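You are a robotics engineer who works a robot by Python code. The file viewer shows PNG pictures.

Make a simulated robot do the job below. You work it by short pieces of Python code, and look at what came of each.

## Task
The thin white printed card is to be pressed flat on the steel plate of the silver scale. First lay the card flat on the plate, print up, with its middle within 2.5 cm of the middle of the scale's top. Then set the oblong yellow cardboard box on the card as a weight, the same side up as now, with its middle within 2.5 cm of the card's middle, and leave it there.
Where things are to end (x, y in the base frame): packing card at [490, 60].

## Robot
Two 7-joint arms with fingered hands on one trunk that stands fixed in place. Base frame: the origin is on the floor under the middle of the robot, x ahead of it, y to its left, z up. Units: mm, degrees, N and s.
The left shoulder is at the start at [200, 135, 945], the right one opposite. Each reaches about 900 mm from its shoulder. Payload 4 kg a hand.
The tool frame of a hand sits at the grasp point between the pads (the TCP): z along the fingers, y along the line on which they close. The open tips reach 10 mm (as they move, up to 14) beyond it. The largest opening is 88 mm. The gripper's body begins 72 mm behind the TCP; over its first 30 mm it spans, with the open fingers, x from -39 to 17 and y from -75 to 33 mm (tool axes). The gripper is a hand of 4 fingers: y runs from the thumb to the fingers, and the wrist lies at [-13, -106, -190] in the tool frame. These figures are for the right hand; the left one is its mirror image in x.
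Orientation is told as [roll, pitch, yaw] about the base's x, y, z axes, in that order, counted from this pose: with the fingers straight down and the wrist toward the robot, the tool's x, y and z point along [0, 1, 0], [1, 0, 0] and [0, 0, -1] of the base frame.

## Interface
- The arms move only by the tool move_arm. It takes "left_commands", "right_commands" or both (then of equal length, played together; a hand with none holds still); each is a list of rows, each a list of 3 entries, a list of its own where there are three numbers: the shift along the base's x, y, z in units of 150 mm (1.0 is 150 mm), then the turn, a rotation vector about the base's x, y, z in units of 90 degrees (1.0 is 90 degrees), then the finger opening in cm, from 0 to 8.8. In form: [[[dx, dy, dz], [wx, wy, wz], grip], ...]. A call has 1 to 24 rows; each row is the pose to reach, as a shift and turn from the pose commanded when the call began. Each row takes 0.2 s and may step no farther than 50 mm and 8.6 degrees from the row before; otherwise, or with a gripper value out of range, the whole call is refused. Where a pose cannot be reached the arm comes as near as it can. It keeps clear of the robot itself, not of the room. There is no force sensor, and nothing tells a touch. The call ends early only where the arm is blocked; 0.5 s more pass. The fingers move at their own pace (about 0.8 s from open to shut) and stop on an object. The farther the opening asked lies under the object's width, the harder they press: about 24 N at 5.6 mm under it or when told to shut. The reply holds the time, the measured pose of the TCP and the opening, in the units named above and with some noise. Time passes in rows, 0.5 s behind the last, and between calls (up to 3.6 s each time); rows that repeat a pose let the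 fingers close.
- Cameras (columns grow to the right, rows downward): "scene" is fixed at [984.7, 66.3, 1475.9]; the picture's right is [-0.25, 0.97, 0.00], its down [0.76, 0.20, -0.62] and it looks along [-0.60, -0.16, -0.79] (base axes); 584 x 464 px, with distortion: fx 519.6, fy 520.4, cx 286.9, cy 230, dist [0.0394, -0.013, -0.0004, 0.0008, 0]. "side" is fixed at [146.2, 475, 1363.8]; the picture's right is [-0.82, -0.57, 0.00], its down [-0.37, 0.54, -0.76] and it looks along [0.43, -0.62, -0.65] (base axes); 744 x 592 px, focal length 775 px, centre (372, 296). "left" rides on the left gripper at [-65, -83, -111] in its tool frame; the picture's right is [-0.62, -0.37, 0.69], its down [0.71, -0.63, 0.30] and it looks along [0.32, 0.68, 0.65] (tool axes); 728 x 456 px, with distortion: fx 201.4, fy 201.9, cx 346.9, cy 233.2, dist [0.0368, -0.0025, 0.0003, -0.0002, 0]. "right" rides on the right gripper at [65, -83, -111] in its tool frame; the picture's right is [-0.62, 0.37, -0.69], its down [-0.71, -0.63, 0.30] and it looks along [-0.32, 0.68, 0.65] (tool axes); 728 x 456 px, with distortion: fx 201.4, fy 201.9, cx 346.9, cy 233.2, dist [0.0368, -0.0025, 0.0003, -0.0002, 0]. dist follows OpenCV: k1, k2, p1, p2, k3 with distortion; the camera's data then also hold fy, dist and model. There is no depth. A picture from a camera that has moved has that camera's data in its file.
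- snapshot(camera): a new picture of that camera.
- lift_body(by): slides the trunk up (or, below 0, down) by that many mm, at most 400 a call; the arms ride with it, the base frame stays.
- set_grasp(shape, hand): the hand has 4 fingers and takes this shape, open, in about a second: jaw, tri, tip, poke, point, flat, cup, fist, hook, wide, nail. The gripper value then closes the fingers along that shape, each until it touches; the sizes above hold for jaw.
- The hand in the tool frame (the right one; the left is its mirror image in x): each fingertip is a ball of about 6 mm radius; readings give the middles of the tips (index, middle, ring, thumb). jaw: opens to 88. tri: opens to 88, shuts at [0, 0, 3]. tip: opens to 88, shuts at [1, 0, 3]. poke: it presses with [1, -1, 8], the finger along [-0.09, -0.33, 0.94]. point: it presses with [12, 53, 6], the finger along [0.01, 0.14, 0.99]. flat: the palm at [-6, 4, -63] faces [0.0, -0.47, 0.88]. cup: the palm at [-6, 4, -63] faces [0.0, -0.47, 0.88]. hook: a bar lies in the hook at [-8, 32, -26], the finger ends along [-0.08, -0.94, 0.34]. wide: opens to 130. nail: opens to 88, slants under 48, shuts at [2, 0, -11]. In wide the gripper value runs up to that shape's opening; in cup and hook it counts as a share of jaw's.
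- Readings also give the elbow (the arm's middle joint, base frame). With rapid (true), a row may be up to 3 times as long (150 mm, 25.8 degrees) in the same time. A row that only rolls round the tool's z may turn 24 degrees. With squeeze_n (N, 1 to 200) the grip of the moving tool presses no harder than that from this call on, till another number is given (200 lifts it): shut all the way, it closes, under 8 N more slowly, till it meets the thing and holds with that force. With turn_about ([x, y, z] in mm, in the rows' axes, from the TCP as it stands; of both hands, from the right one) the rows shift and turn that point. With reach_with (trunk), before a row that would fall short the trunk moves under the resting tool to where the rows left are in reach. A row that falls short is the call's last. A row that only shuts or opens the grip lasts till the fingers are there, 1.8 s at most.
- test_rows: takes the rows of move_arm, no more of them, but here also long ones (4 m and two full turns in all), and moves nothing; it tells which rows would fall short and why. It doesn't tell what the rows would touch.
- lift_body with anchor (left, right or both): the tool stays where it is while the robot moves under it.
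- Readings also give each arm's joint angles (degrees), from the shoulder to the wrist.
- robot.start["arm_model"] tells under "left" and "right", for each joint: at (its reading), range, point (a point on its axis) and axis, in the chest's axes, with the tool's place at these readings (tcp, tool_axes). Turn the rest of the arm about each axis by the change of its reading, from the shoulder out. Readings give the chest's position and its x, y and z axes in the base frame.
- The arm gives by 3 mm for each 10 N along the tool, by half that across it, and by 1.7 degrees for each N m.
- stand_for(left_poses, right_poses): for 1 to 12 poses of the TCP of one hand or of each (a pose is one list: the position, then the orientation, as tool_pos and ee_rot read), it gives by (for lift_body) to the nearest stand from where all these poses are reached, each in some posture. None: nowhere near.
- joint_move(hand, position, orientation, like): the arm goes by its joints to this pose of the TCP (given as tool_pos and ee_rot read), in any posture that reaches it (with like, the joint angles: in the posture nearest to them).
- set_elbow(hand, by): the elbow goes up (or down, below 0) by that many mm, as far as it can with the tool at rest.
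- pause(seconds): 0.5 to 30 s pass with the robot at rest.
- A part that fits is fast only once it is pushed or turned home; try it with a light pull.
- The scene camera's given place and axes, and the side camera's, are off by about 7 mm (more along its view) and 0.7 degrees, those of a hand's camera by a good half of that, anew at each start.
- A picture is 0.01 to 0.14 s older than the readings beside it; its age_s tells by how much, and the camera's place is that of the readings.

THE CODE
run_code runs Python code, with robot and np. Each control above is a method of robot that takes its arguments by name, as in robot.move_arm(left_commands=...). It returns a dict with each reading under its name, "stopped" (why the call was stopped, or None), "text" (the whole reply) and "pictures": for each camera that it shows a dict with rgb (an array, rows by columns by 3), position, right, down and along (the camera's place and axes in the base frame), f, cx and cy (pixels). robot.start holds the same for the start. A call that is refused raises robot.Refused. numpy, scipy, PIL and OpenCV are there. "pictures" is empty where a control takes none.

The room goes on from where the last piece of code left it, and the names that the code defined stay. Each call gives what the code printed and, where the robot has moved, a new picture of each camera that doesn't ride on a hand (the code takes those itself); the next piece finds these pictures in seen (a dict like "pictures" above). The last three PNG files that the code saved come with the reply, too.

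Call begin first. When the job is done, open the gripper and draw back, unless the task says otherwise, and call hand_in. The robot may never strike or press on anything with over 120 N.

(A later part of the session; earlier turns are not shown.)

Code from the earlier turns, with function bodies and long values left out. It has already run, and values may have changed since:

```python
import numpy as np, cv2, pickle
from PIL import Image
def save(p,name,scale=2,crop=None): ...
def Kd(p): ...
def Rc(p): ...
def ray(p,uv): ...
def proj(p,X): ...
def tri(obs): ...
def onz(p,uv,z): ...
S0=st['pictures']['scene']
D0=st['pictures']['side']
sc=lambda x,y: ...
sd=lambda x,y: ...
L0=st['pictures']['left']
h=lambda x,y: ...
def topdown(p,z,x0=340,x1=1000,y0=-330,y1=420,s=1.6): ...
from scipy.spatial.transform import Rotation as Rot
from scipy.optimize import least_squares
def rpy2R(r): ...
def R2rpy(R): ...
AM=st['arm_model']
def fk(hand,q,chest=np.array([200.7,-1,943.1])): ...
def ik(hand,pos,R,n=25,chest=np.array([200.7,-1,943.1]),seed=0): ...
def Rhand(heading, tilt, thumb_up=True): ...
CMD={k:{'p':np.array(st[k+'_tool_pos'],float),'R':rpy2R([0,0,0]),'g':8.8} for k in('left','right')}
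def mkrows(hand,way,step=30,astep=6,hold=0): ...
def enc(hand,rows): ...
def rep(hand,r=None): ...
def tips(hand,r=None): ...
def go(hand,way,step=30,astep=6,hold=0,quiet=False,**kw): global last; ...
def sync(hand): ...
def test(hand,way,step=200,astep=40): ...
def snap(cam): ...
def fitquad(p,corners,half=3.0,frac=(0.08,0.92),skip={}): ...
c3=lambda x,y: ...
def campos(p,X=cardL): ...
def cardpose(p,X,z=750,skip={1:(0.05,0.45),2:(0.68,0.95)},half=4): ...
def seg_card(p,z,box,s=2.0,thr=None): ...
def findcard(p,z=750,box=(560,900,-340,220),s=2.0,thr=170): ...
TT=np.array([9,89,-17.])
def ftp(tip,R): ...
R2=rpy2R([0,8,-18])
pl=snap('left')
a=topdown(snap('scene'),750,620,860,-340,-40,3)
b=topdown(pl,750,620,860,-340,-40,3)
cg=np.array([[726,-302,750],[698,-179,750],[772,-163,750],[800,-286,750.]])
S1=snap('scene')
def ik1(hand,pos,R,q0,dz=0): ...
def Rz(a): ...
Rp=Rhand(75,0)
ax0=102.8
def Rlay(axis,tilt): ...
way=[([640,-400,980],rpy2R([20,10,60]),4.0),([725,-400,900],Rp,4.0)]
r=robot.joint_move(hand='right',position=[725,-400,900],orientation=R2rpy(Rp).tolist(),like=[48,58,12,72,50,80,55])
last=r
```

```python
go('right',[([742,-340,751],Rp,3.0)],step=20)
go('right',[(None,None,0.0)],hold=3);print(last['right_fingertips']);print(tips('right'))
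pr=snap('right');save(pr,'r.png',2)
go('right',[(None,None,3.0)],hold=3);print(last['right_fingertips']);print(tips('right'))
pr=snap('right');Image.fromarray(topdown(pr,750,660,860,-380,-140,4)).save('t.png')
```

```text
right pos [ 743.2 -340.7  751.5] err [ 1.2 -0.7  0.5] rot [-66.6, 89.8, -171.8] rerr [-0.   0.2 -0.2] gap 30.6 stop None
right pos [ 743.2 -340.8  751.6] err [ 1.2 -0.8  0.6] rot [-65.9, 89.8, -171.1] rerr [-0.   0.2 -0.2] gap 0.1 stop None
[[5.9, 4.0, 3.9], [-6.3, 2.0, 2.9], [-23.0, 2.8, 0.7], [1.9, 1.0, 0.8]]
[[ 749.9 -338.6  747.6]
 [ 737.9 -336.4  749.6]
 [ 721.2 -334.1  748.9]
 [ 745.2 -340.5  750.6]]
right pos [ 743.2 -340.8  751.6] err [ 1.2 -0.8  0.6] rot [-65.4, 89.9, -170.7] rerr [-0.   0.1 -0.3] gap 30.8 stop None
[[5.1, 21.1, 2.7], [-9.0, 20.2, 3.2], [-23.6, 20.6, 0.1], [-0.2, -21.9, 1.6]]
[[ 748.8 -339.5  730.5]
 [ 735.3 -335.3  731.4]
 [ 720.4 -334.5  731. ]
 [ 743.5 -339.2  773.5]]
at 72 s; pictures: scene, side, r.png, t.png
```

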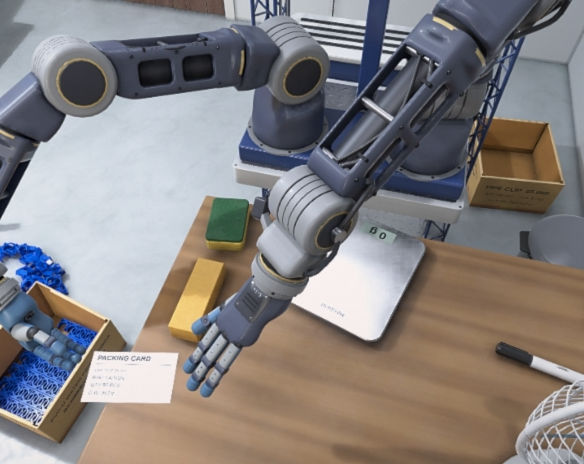

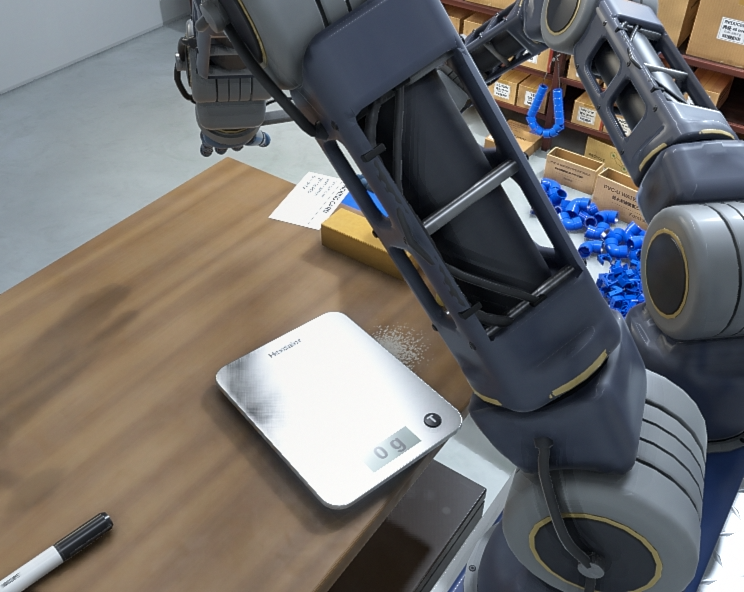

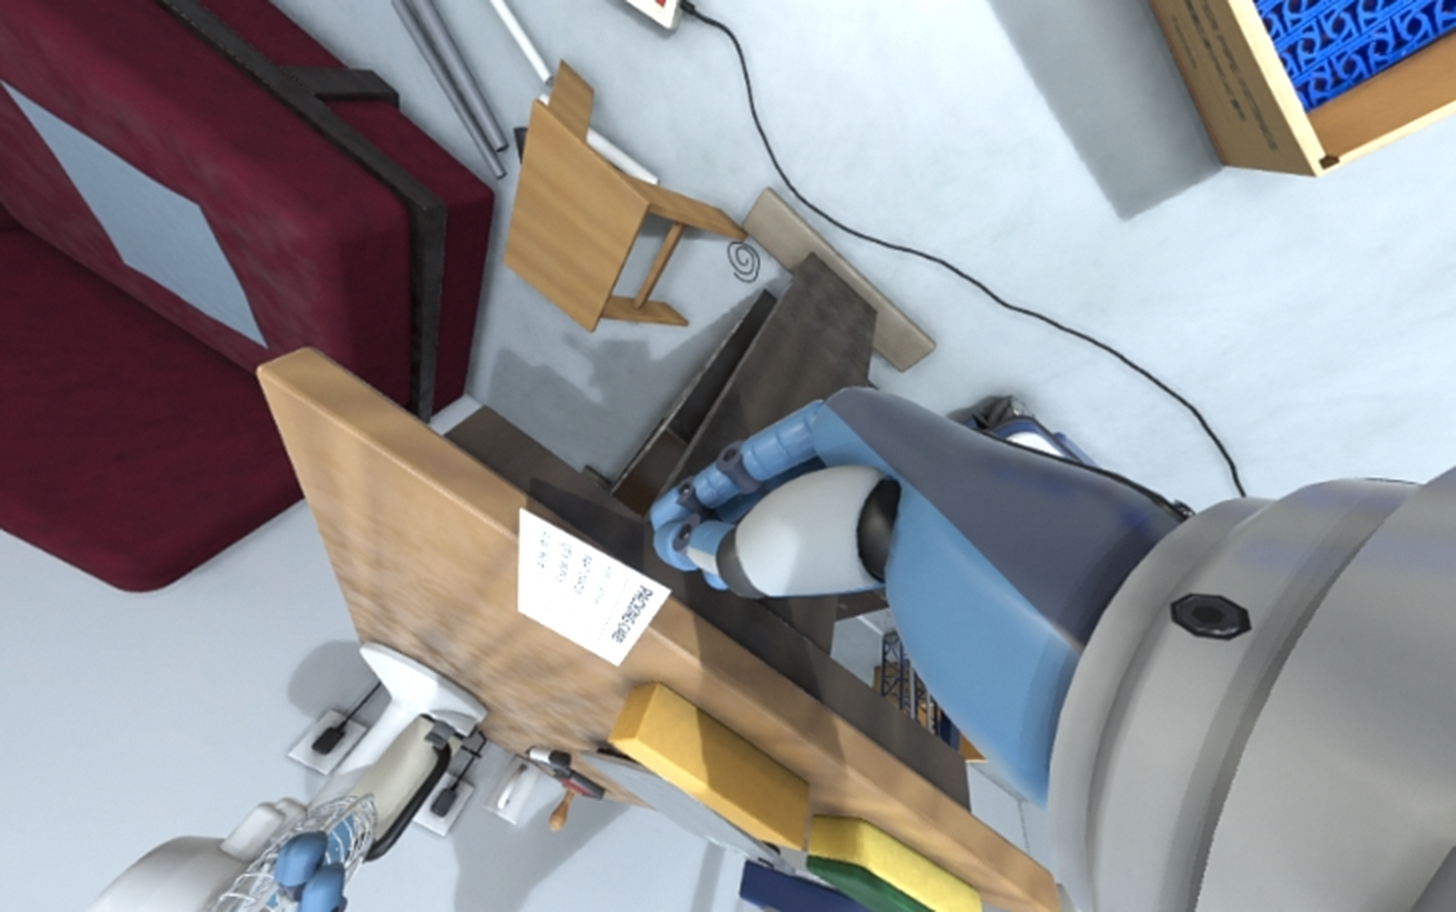

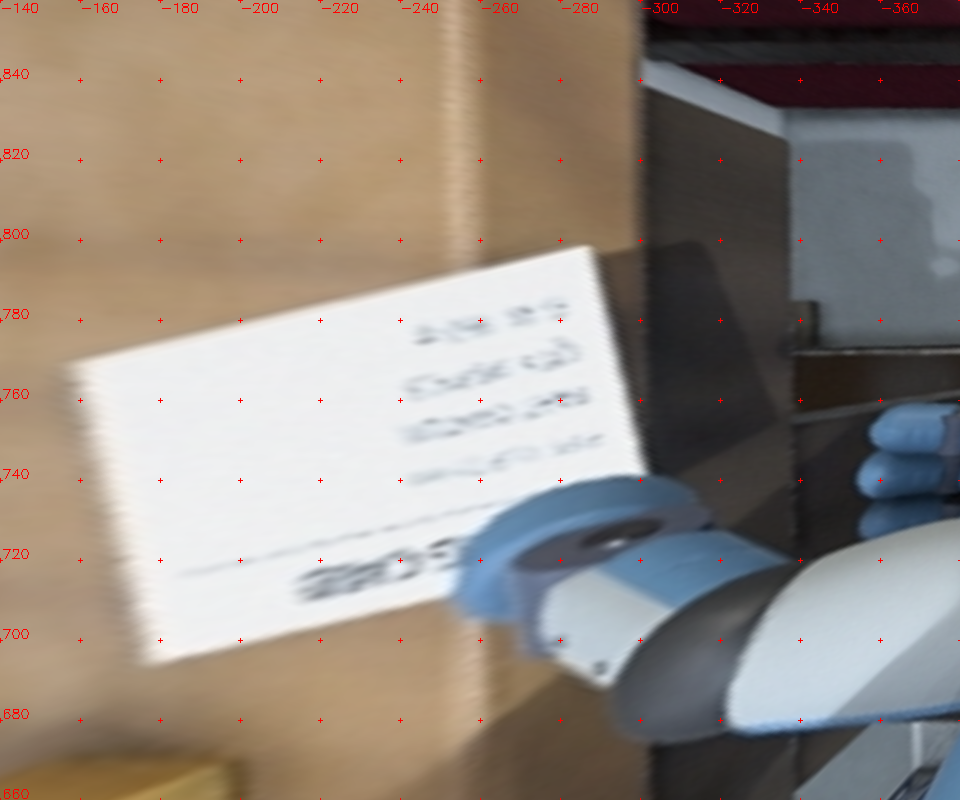

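```python
go('right',[([756,-278,750.5],Rp,3.0)],step=8)
go('right',[(None,None,1.2)],hold=2);print(tips('right'))
pr=snap('right');save(pr,'r.png',4,(200,170,480,380))
pl=snap('left');save(pl,'l.png',5,(350,20,530,210))
save(snap('scene'),'s.png',5,(0,290,200,430))
```

```text
right pos [ 756.9 -278.6  750.1] err [ 0.9 -0.6 -0.4] rot [-64.0, 89.9, -169.1] rerr [-0.   0.1 -0.1] gap 30.8 stop None
right pos [ 757.  -278.9  750.2] err [ 1.  -0.9 -0.3] rot [-64.6, 89.8, -169.9] rerr [-0.   0.2 -0.3] gap 12.1 stop None
[[ 763.  -275.7  738.3]
 [ 749.2 -273.6  738.1]
 [ 735.5 -272.6  736.8]
 [ 757.5 -277.3  762.5]]
at 75 s; pictures: scene, side, r.png, l.png, s.png
```

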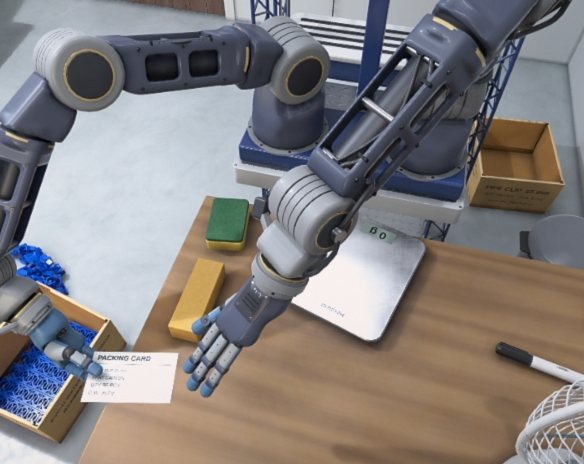

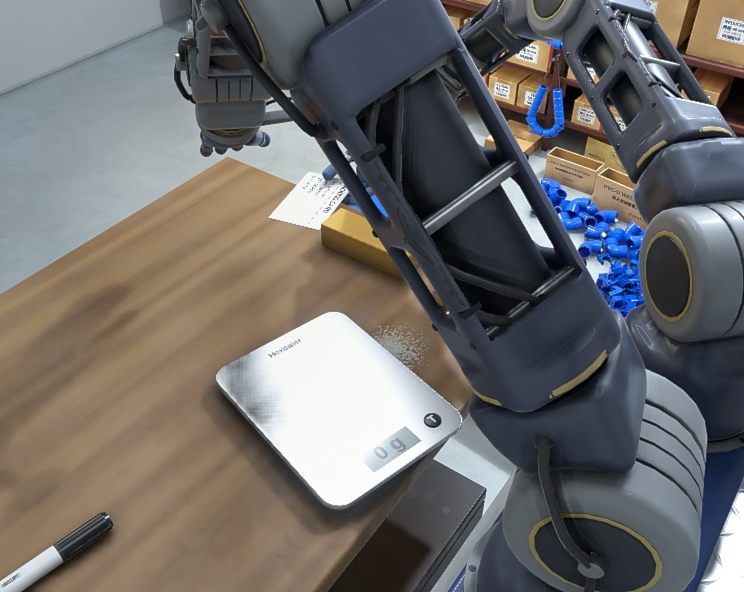

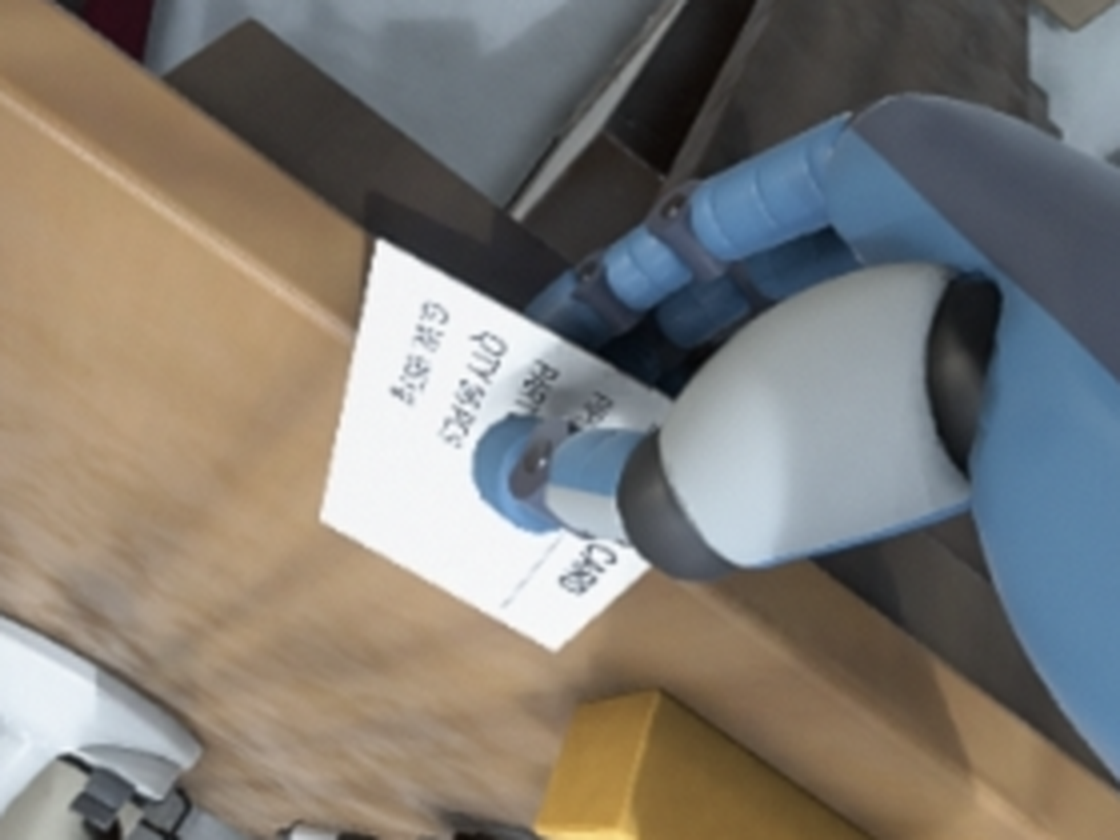

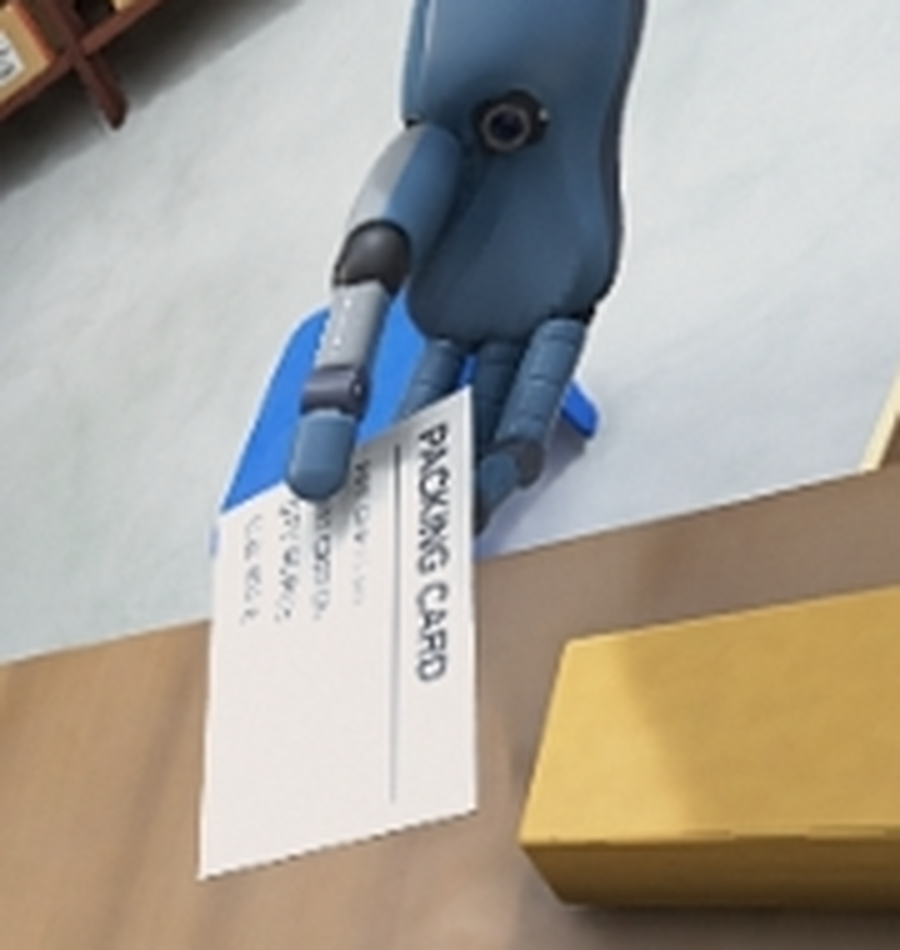

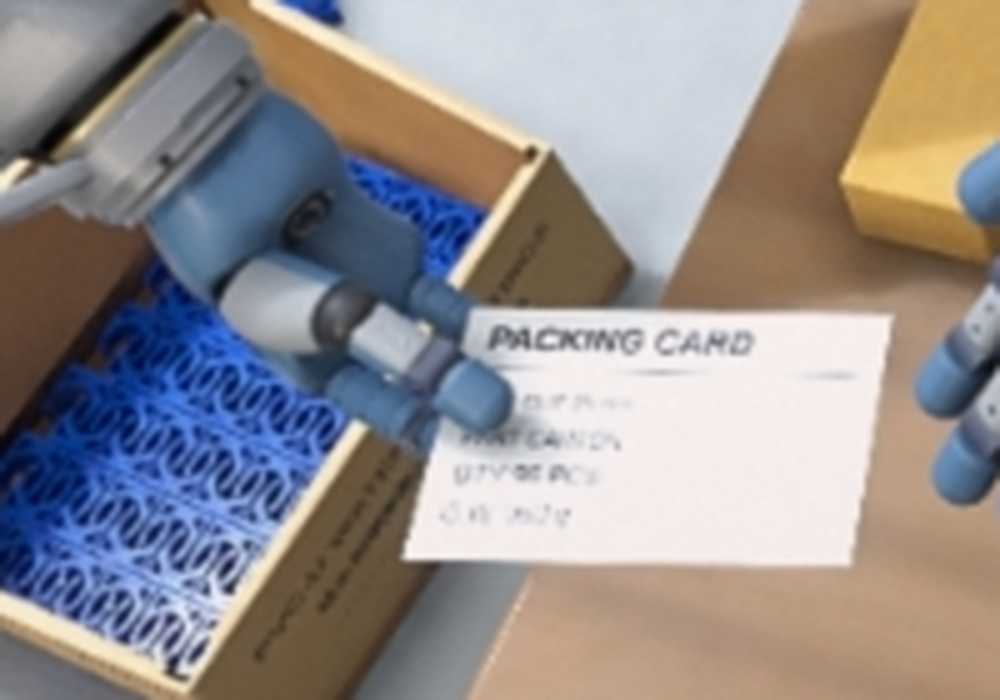

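```python
go('right',[([757,-275,752],Rp,1.2)],step=3)
go('right',[(None,None,0.0)],hold=4,squeeze_n=7);print(last['right_fingertips']);print(tips('right'))
def views(lc=(350,20,530,210),scc=(0,290,200,430)):
    global pr,pl,ps
    pr=snap('right');save(pr,'r.png',4,(200,170,480,380))
    pl=snap('left');save(pl,'l.png',5,lc)
    ps=snap('scene');save(ps,'s.png',5,scc)
views()
```

```text
right pos [ 758.  -275.6  752.6] err [ 1.  -0.6  0.6] rot [-64.9, 89.7, -170.1] rerr [-0.1  0.3 -0.2] gap 12.2 stop None
right pos [ 757.9 -275.7  752.6] err [ 0.9 -0.7  0.6] rot [-63.8, 89.8, -169.1] rerr [-0.   0.2 -0.3] gap 0.0 stop None
[[4.9, 3.9, 3.8], [-9.4, 2.5, 2.7], [-23.0, 0.0, 0.6], [0.6, -6.6, 2.0]]
[[ 763.6 -273.3  748.7]
 [ 749.5 -270.6  750.1]
 [ 735.9 -269.1  752.7]
 [ 759.  -273.9  759.2]]
at 78 s; pictures: scene, side, r.png, l.png, s.png
```

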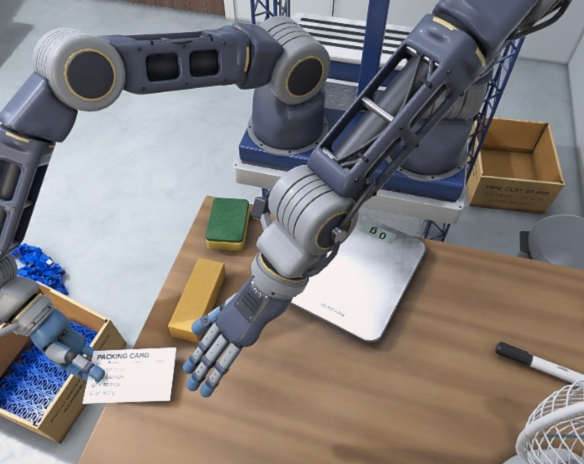

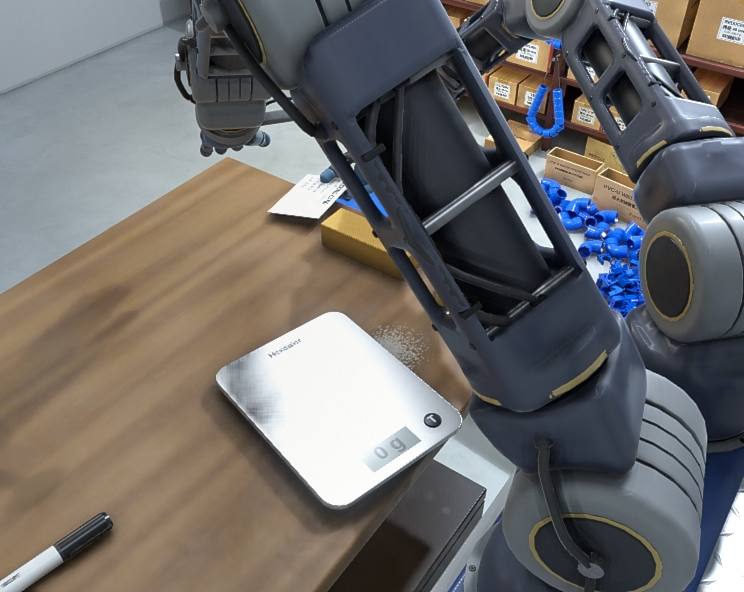

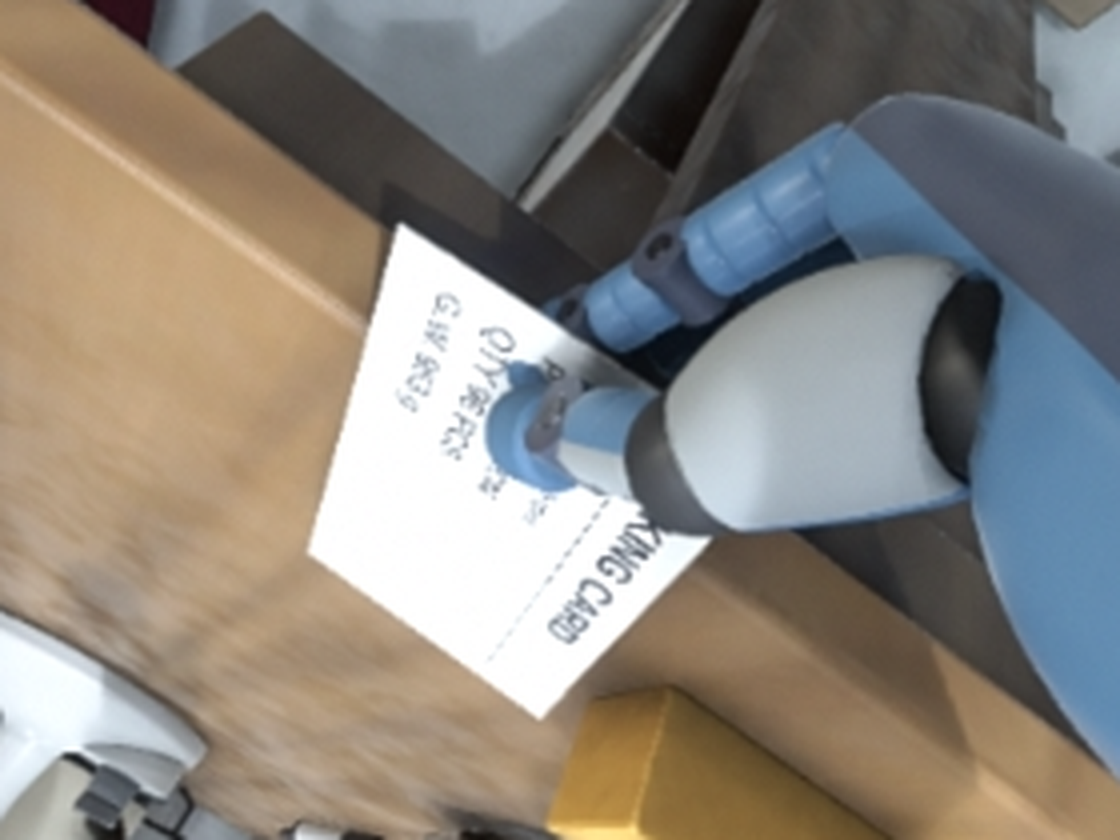

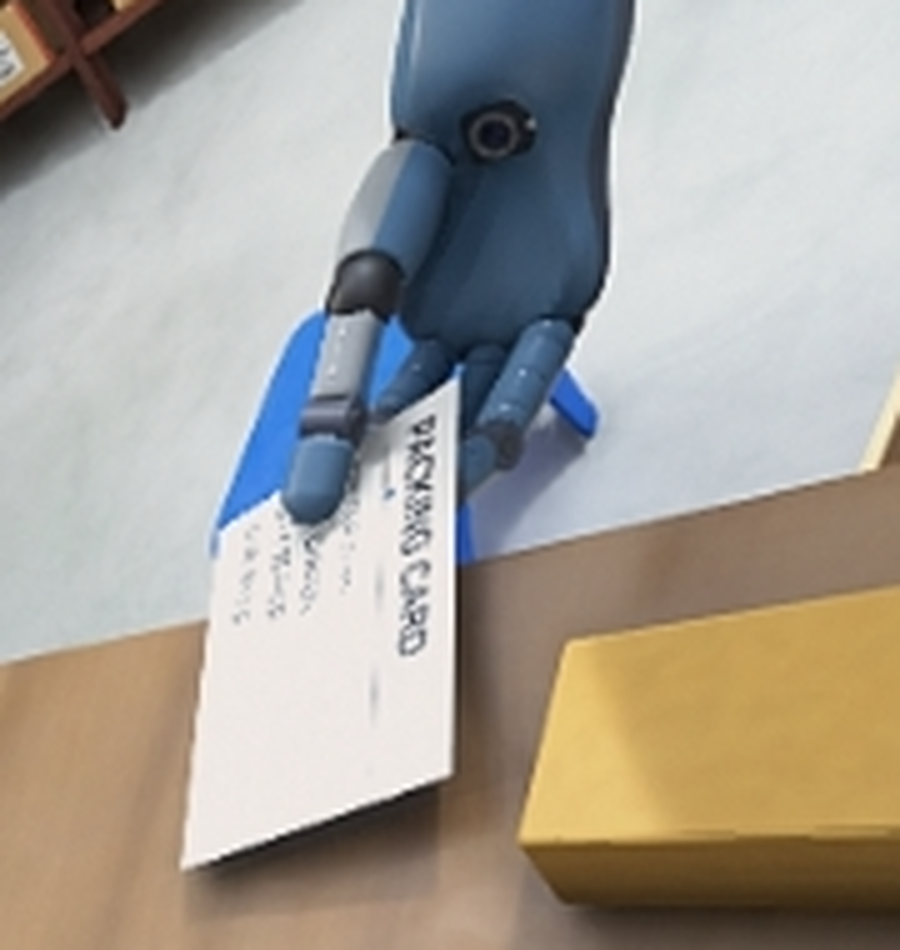

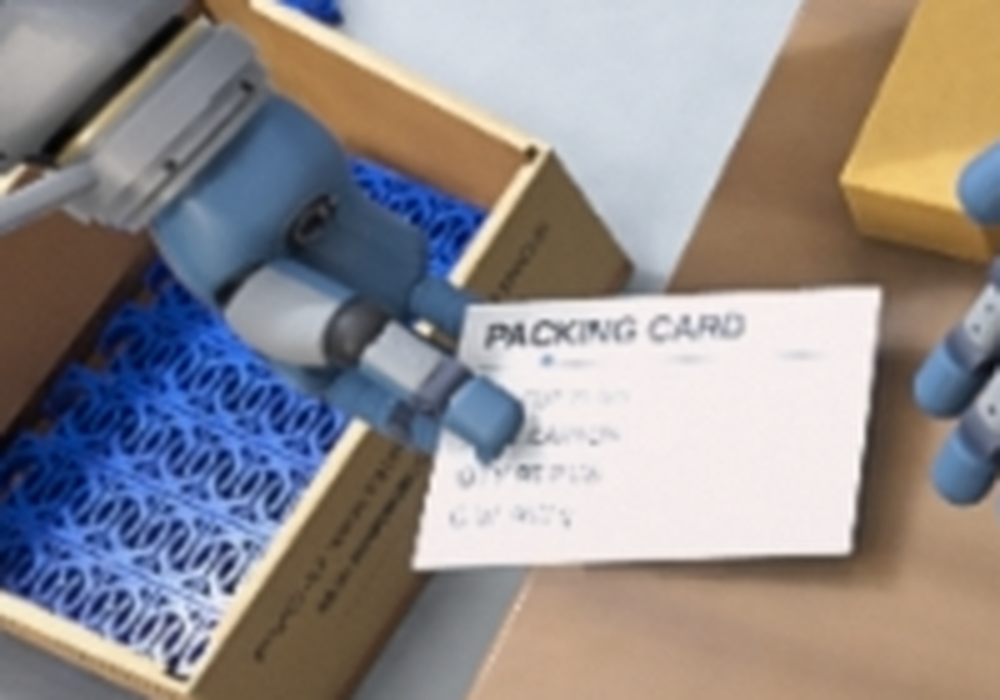

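```python
go('right',[([757,-275,775],None,None)],step=5)
go('right',[([757,-262,800],None,None),([757,-240,815],None,None)],step=6);print(last['right_fingertips'])
views((300,0,560,230),(20,280,240,440))
```

```text
right pos [ 756.1 -275.1  774.6] err [-0.9 -0.1 -0.4] rot [-51.4, 89.8, -156.6] rerr [-0.1  0.2 -0.2] gap 0.0 stop None
right pos [ 756.6 -240.3  815.9] err [-0.4 -0.3  0.9] rot [-59.2, 89.8, -164.4] rerr [-0.1  0.2 -0.2] gap 0.0 stop None
[[4.9, 3.9, 3.8], [-9.8, 3.0, 2.7], [-23.0, 0.0, 0.6], [0.4, -5.1, 1.2]]
at 81 s; pictures: scene, side, r.png, l.png, s.png
```

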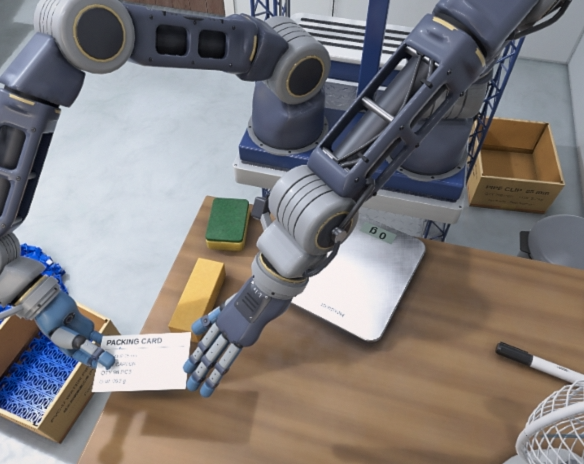

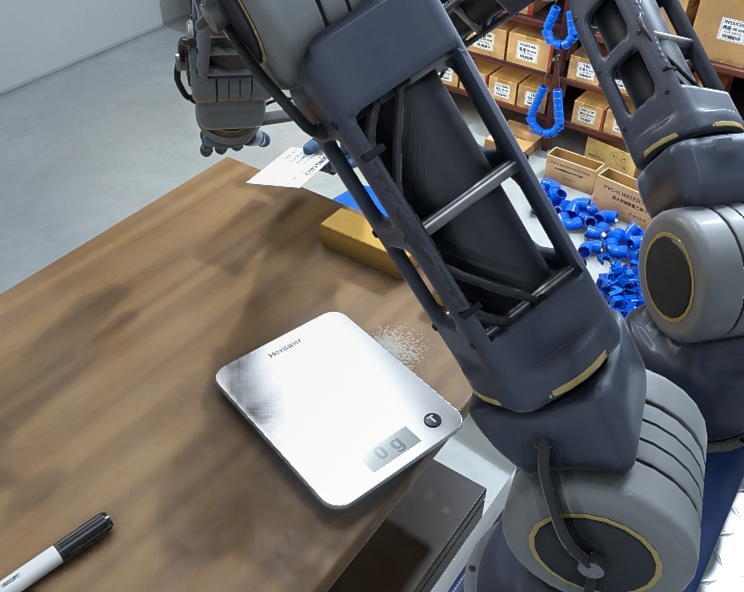

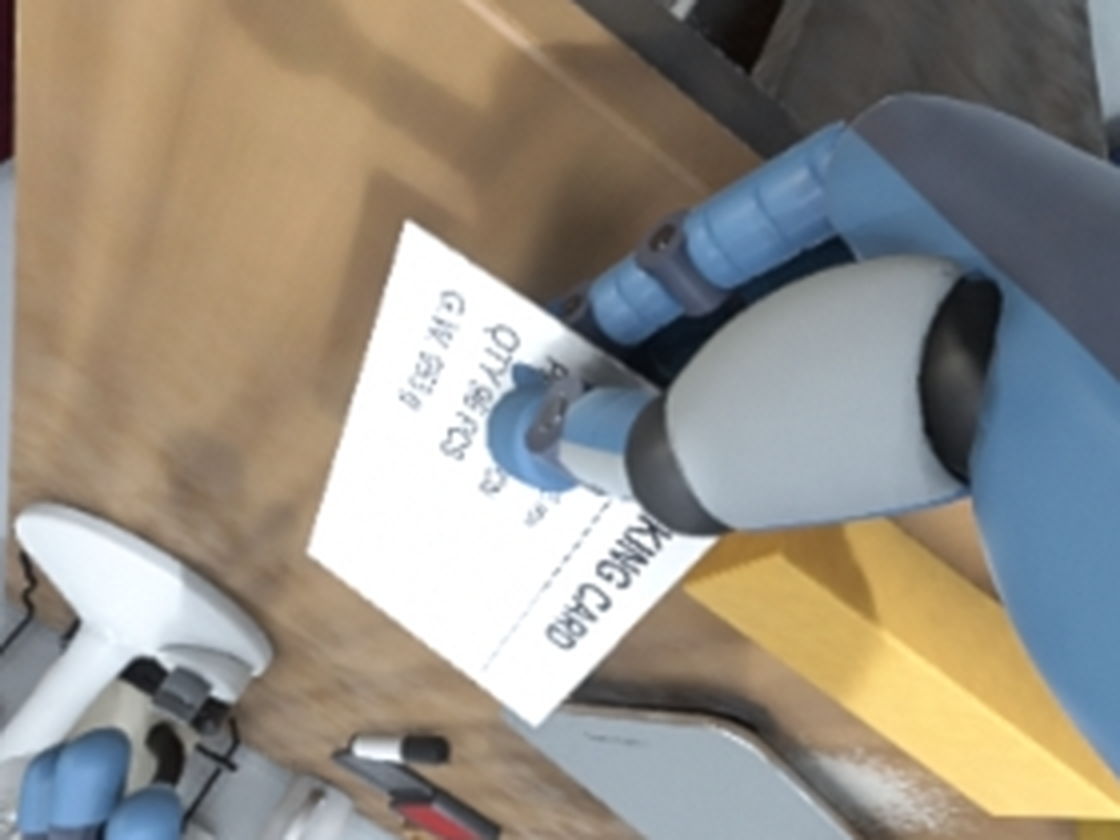

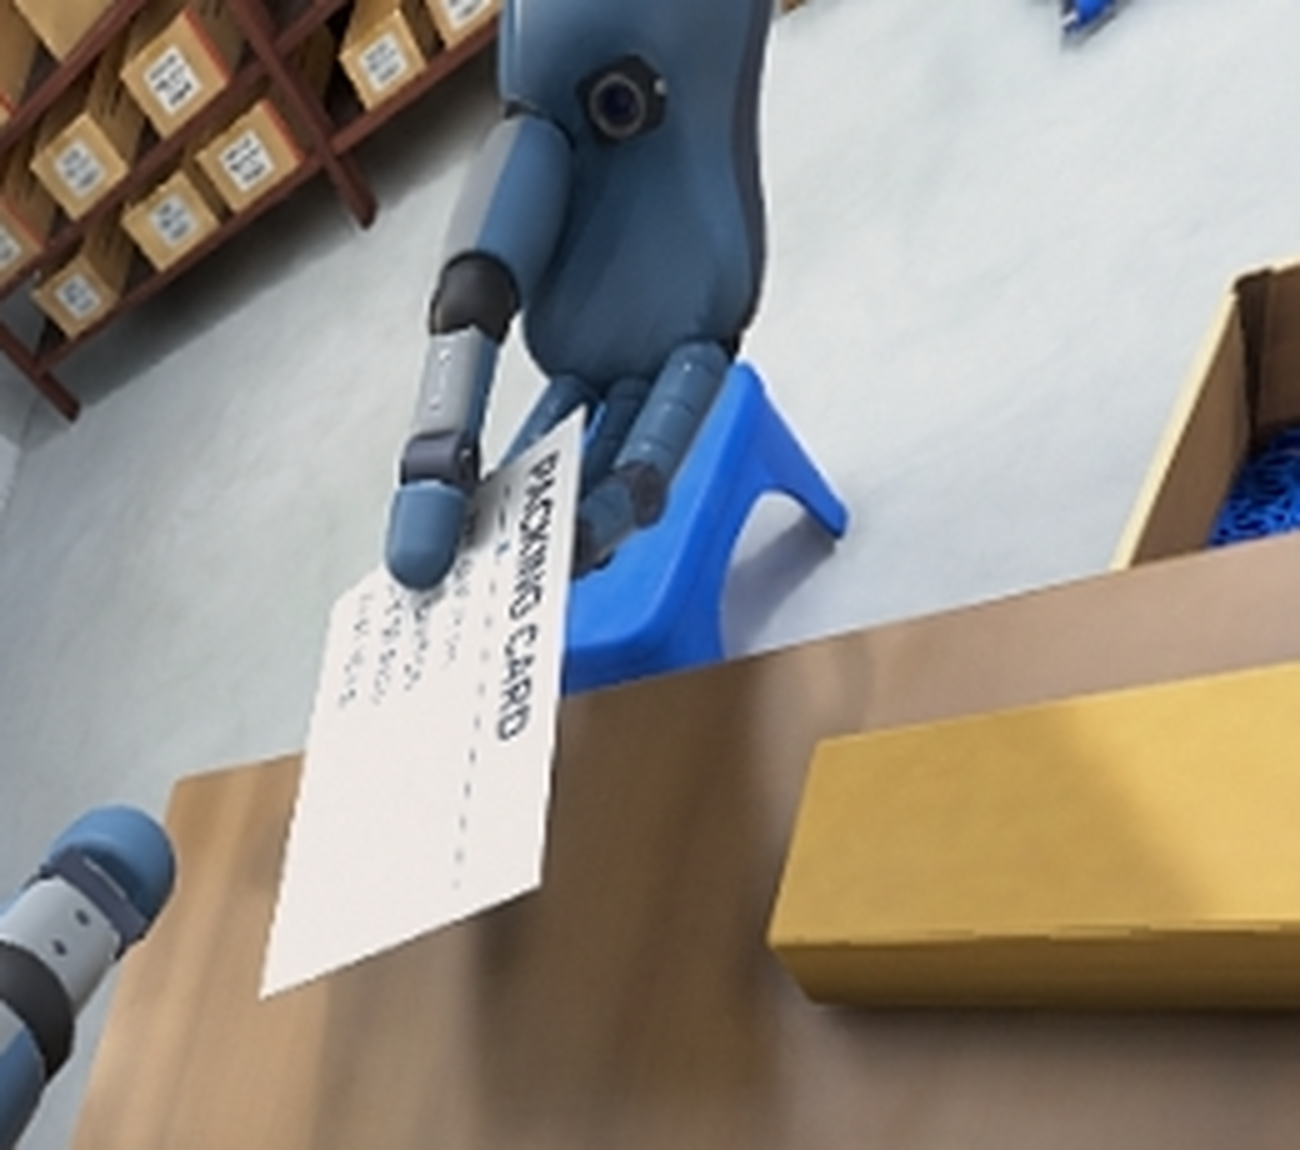

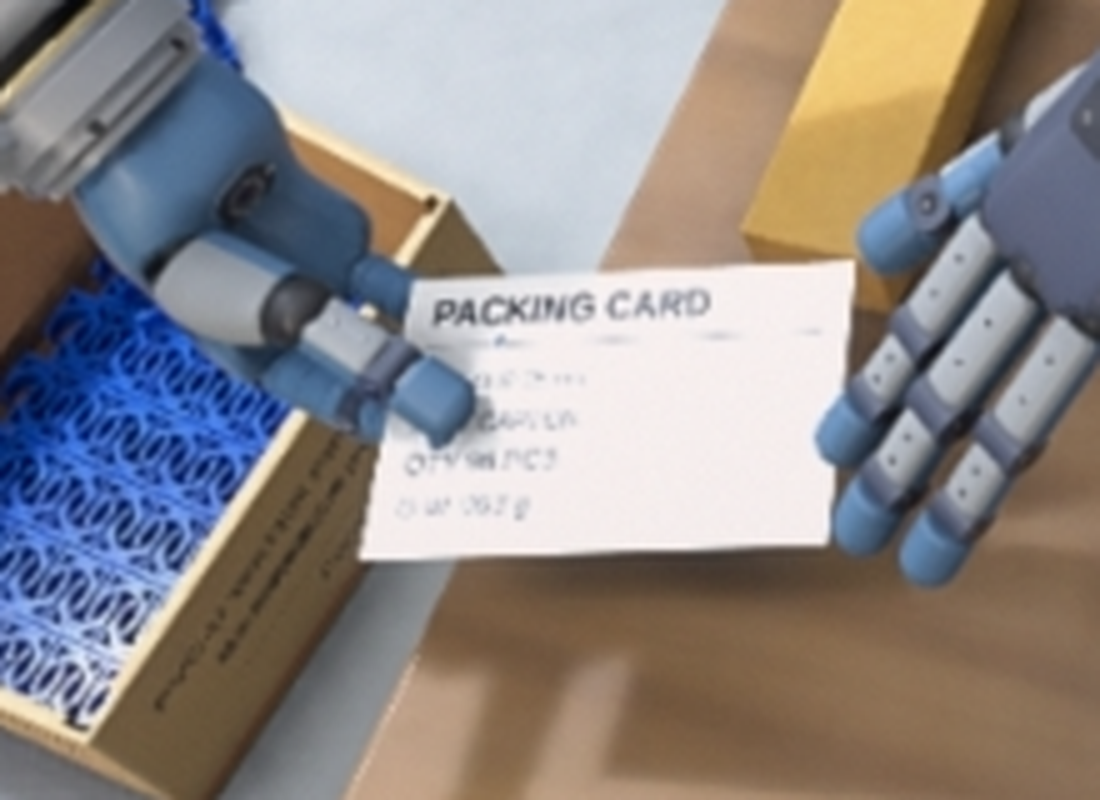

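```python
cr=lambda x0,y0,s:(lambda x,y:(x0+(x+.5)/s-.5,y0+(y+.5)/s-.5))
CM=np.array([[-63.5,38.1,0],[63.5,38.1,0],[63.5,-38.1,0],[-63.5,-38.1,0]]) # A,B,C,D ; card x from the hand end to the far end
def fitcard(obs,p0,R0_):
    def f(v):
        R=Rot.from_rotvec(v[3:]).as_matrix()@R0_;X=CM@R.T+v[:3];r=[]
        for p,i,uv,w in obs:
            o,d=ray(p,uv);e=(X[i]-o)-d*((X[i]-o)@d);r+=list(e*w)
        return r
    s=least_squares(f,np.r_[p0,0,0,0]);R=Rot.from_rotvec(s.x[3:]).as_matrix()@R0_
    return s.x[:3],R,np.linalg.norm(np.reshape(s.fun,(-1,3)),axis=1)
a=cr(200,170,4);b=cr(300,0,5);c=cr(20,280,5)
obs=[(pr,3,a(407,219),1),(pr,2,a(307,550),1),(pr,1,a(536,727),1),(pl,0,b(586,405),1),(pl,1,b(541,885),1),(pl,2,b(261,999),1),(pl,3,b(333,606),1),(ps,0,c(412,280),.7),(ps,1,c(853,260),.7),(ps,2,c(828,545),.7),(ps,3,c(359,559),.7)]
pc,Rcd,res=fitcard(obs,[750,-200,820],Rz(103));print(pc,Rot.from_matrix(Rcd).as_euler('xyz',degrees=True),res);print(CM@Rcd.T+pc)
pt=np.array(last['right_tool_pos']);Rt=rpy2R(last['right_ee_rot'])
cT=Rt.T@(pc-pt);RcT=Rt.T@Rcd;print('in tool',cT,'tcp in card',Rcd.T@(pt-pc))
# scale height: display / button / logo from several cameras
print('disp2',tri([(S0,sc(1011,194)),(D0,sd(935,830)),(L0,h(1294,733))]))
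print('disp3',tri([(S0,sc(996,222)),(D0,sd(902,792)),(L0,h(1248,680))]))
ims=[topdown(p,765,340,640,-80,200,2.2) for p in (S0,D0,L0)]
Image.fromarray(np.hstack(ims)).save('t.png')
```

```text
[ 748.6 -197.2  822.3] [  7.9  -7.8 103.9] [1.5 0.7 1.4 0.9 1.2 2.2 1.1 1.8 1.9 1.8 1.5]
[[ 727.2 -268.   818.9]
 [ 697.1 -145.9  836.1]
 [ 770.  -126.4  825.7]
 [ 800.2 -248.6  808.5]]
in tool [-19.   -6.4  39.5] tcp in card [-44.2   2.5  -0.8]
disp2 (array([403.3, 110. , 761.3]), [1.9, 4.5, 5.8])
disp3 (array([424.9, 103.2, 761. ]), [2.0, 5.7, 6.4])
at 81 s; pictures: t.png
```

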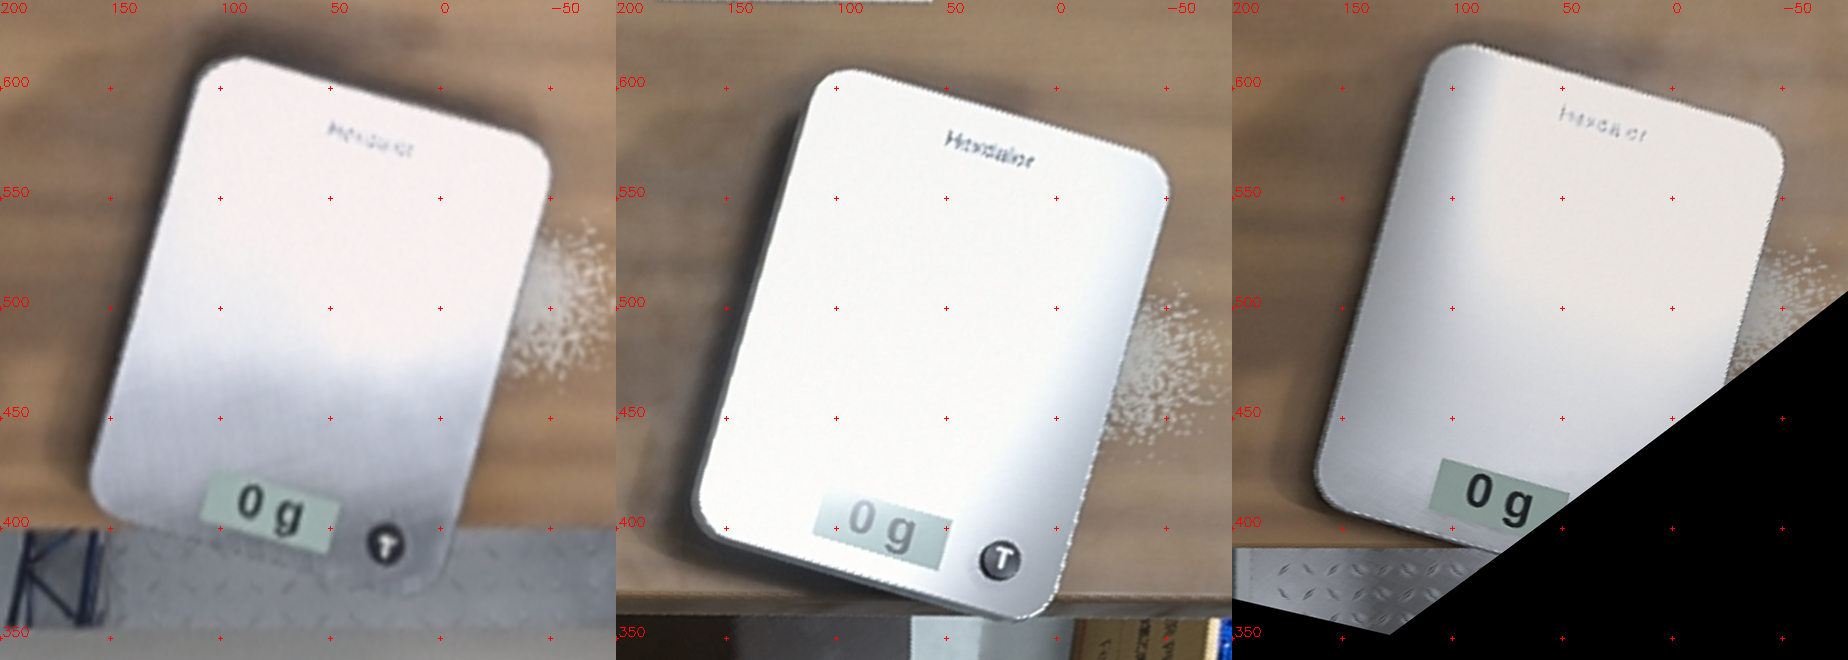

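```python
RL=rpy2R([0,8,-105])
wayL=[ftp([620,60,890],rpy2R([0,8,-70])),ftp([470,170,860],RL)]
wayL=[(p,R,8.8) for p,R,g in wayL]
test('left',wayL+[ftp([445,69,768],RL)],step=60,astep=15)
AX=165.;CEN=np.array([493,56.])
def cardR(tilt,axis=AX): return Rz(axis)@Rot.from_euler('y',tilt,degrees=True).as_matrix()
def laypose(tilt,zfar,shift=0):
    Rc_=cardR(tilt);u=Rz(AX)[:,0];far=np.r_[CEN,zfar]+u*(63.5+shift)
    cen=far-Rc_[:,0]*63.5;Rt=Rc_@RcT.T
    return cen-Rt@cT,Rt
HP=np.array([[5,4,4,6],[-9,3,3,6],[-23,0,1,6],[7,26,-28,8],[-9,26,-26,8],[-27,26,-30,8],[-39,33,-72,0],[17,33,-72,0]],float)
for t in (10,15,20):
    p,R=laypose(t,765);print(t,p,'tool z',R[:,2].round(2).tolist(),'tool x',R[:,0].round(2).tolist(),(HP[:,:3]@R.T+p)[:,2]-HP[:,3]-765)
pA,RA=laypose(15,805)
wayR=[([735,-200,850],None,0.0),([650,-70,855],Rot.from_rotvec(0.5*Rot.from_matrix(RA@Rp.T).as_rotvec()).as_matrix()@Rp,0.0),(pA,RA,0.0)]
test('right',wayR+[(*laypose(15,765),0.0)],step=60,astep=15)
go('left',wayL,step=35,astep=7)
go('right',wayR,step=15,astep=4);print(last['right_fingertips'],last['right_joint angles'],last['left_joint angles'])
pr=snap('right');save(pr,'r.png',4,(200,170,480,380));pl=snap('left');save(pl,'l.png',2)
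```

```text
every row is in reach
left fingertips at the last pose, as now bent (base frame): [[429.0, 81.0, 774.0], [445.0, 69.0, 768.0], [464.0, 70.0, 772.0], [413.0, 117.0, 797.0]]
10 [533.6  42.6 782.9] tool z [-0.69, 0.7, -0.2] tool x [0.65, 0.71, 0.26] [  8.7   6.1   5.7  -7.1 -11.7 -15.7  -9.    5.8]
15 [531.7  43.1 792.1] tool z [-0.67, 0.69, -0.27] tool x [0.63, 0.72, 0.3] [17.9 14.8 13.9  5.2 -0.2 -4.5  5.  21.8]
20 [529.   43.8 801.1] tool z [-0.64, 0.69, -0.34] tool x [0.6, 0.73, 0.34] [26.9 23.4 22.  17.3 11.3  6.6 18.9 37.7]
right hand would fall short: row 7 (row 7: the arm would meet the other arm; short by 13.0 mm and 3.0 degrees; another posture of the arm reaches the last pose; with reach_with the robot looks for a place from which the rows are in reach)
right fingertips at the last pose, as now bent (base frame): [[534.0, 50.0, 789.0], [525.0, 37.0, 786.0], [517.0, 27.0, 785.0], [528.0, 44.0, 796.0]]
left pos [485.3 260.4 857.1] err [0.6 0.7 1.5] rot [0.0, 8.0, -105.2] rerr [-0.   0.  -0.2] gap 0.0 stop None
right pos [531.1  43.4 832.1] err [-0.6  0.3 -0. ] rot [47.7, 65.9, 4.1] rerr [ 0.  -0.1 -0. ] gap 0.0 stop None
[[6.4, 3.2, 4.1], [-9.9, 3.3, 3.6], [-23.4, 0.0, 1.4], [0.6, -6.2, 2.3]] [27.1, 37.4, 40.2, 119.4, 20.8, 45.2, 28.0] [92.5, 61.1, 92.2, 123.2, -34.5, 71.6, -85.2]
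at 91 s; pictures: scene, side, r.png, l.png
```

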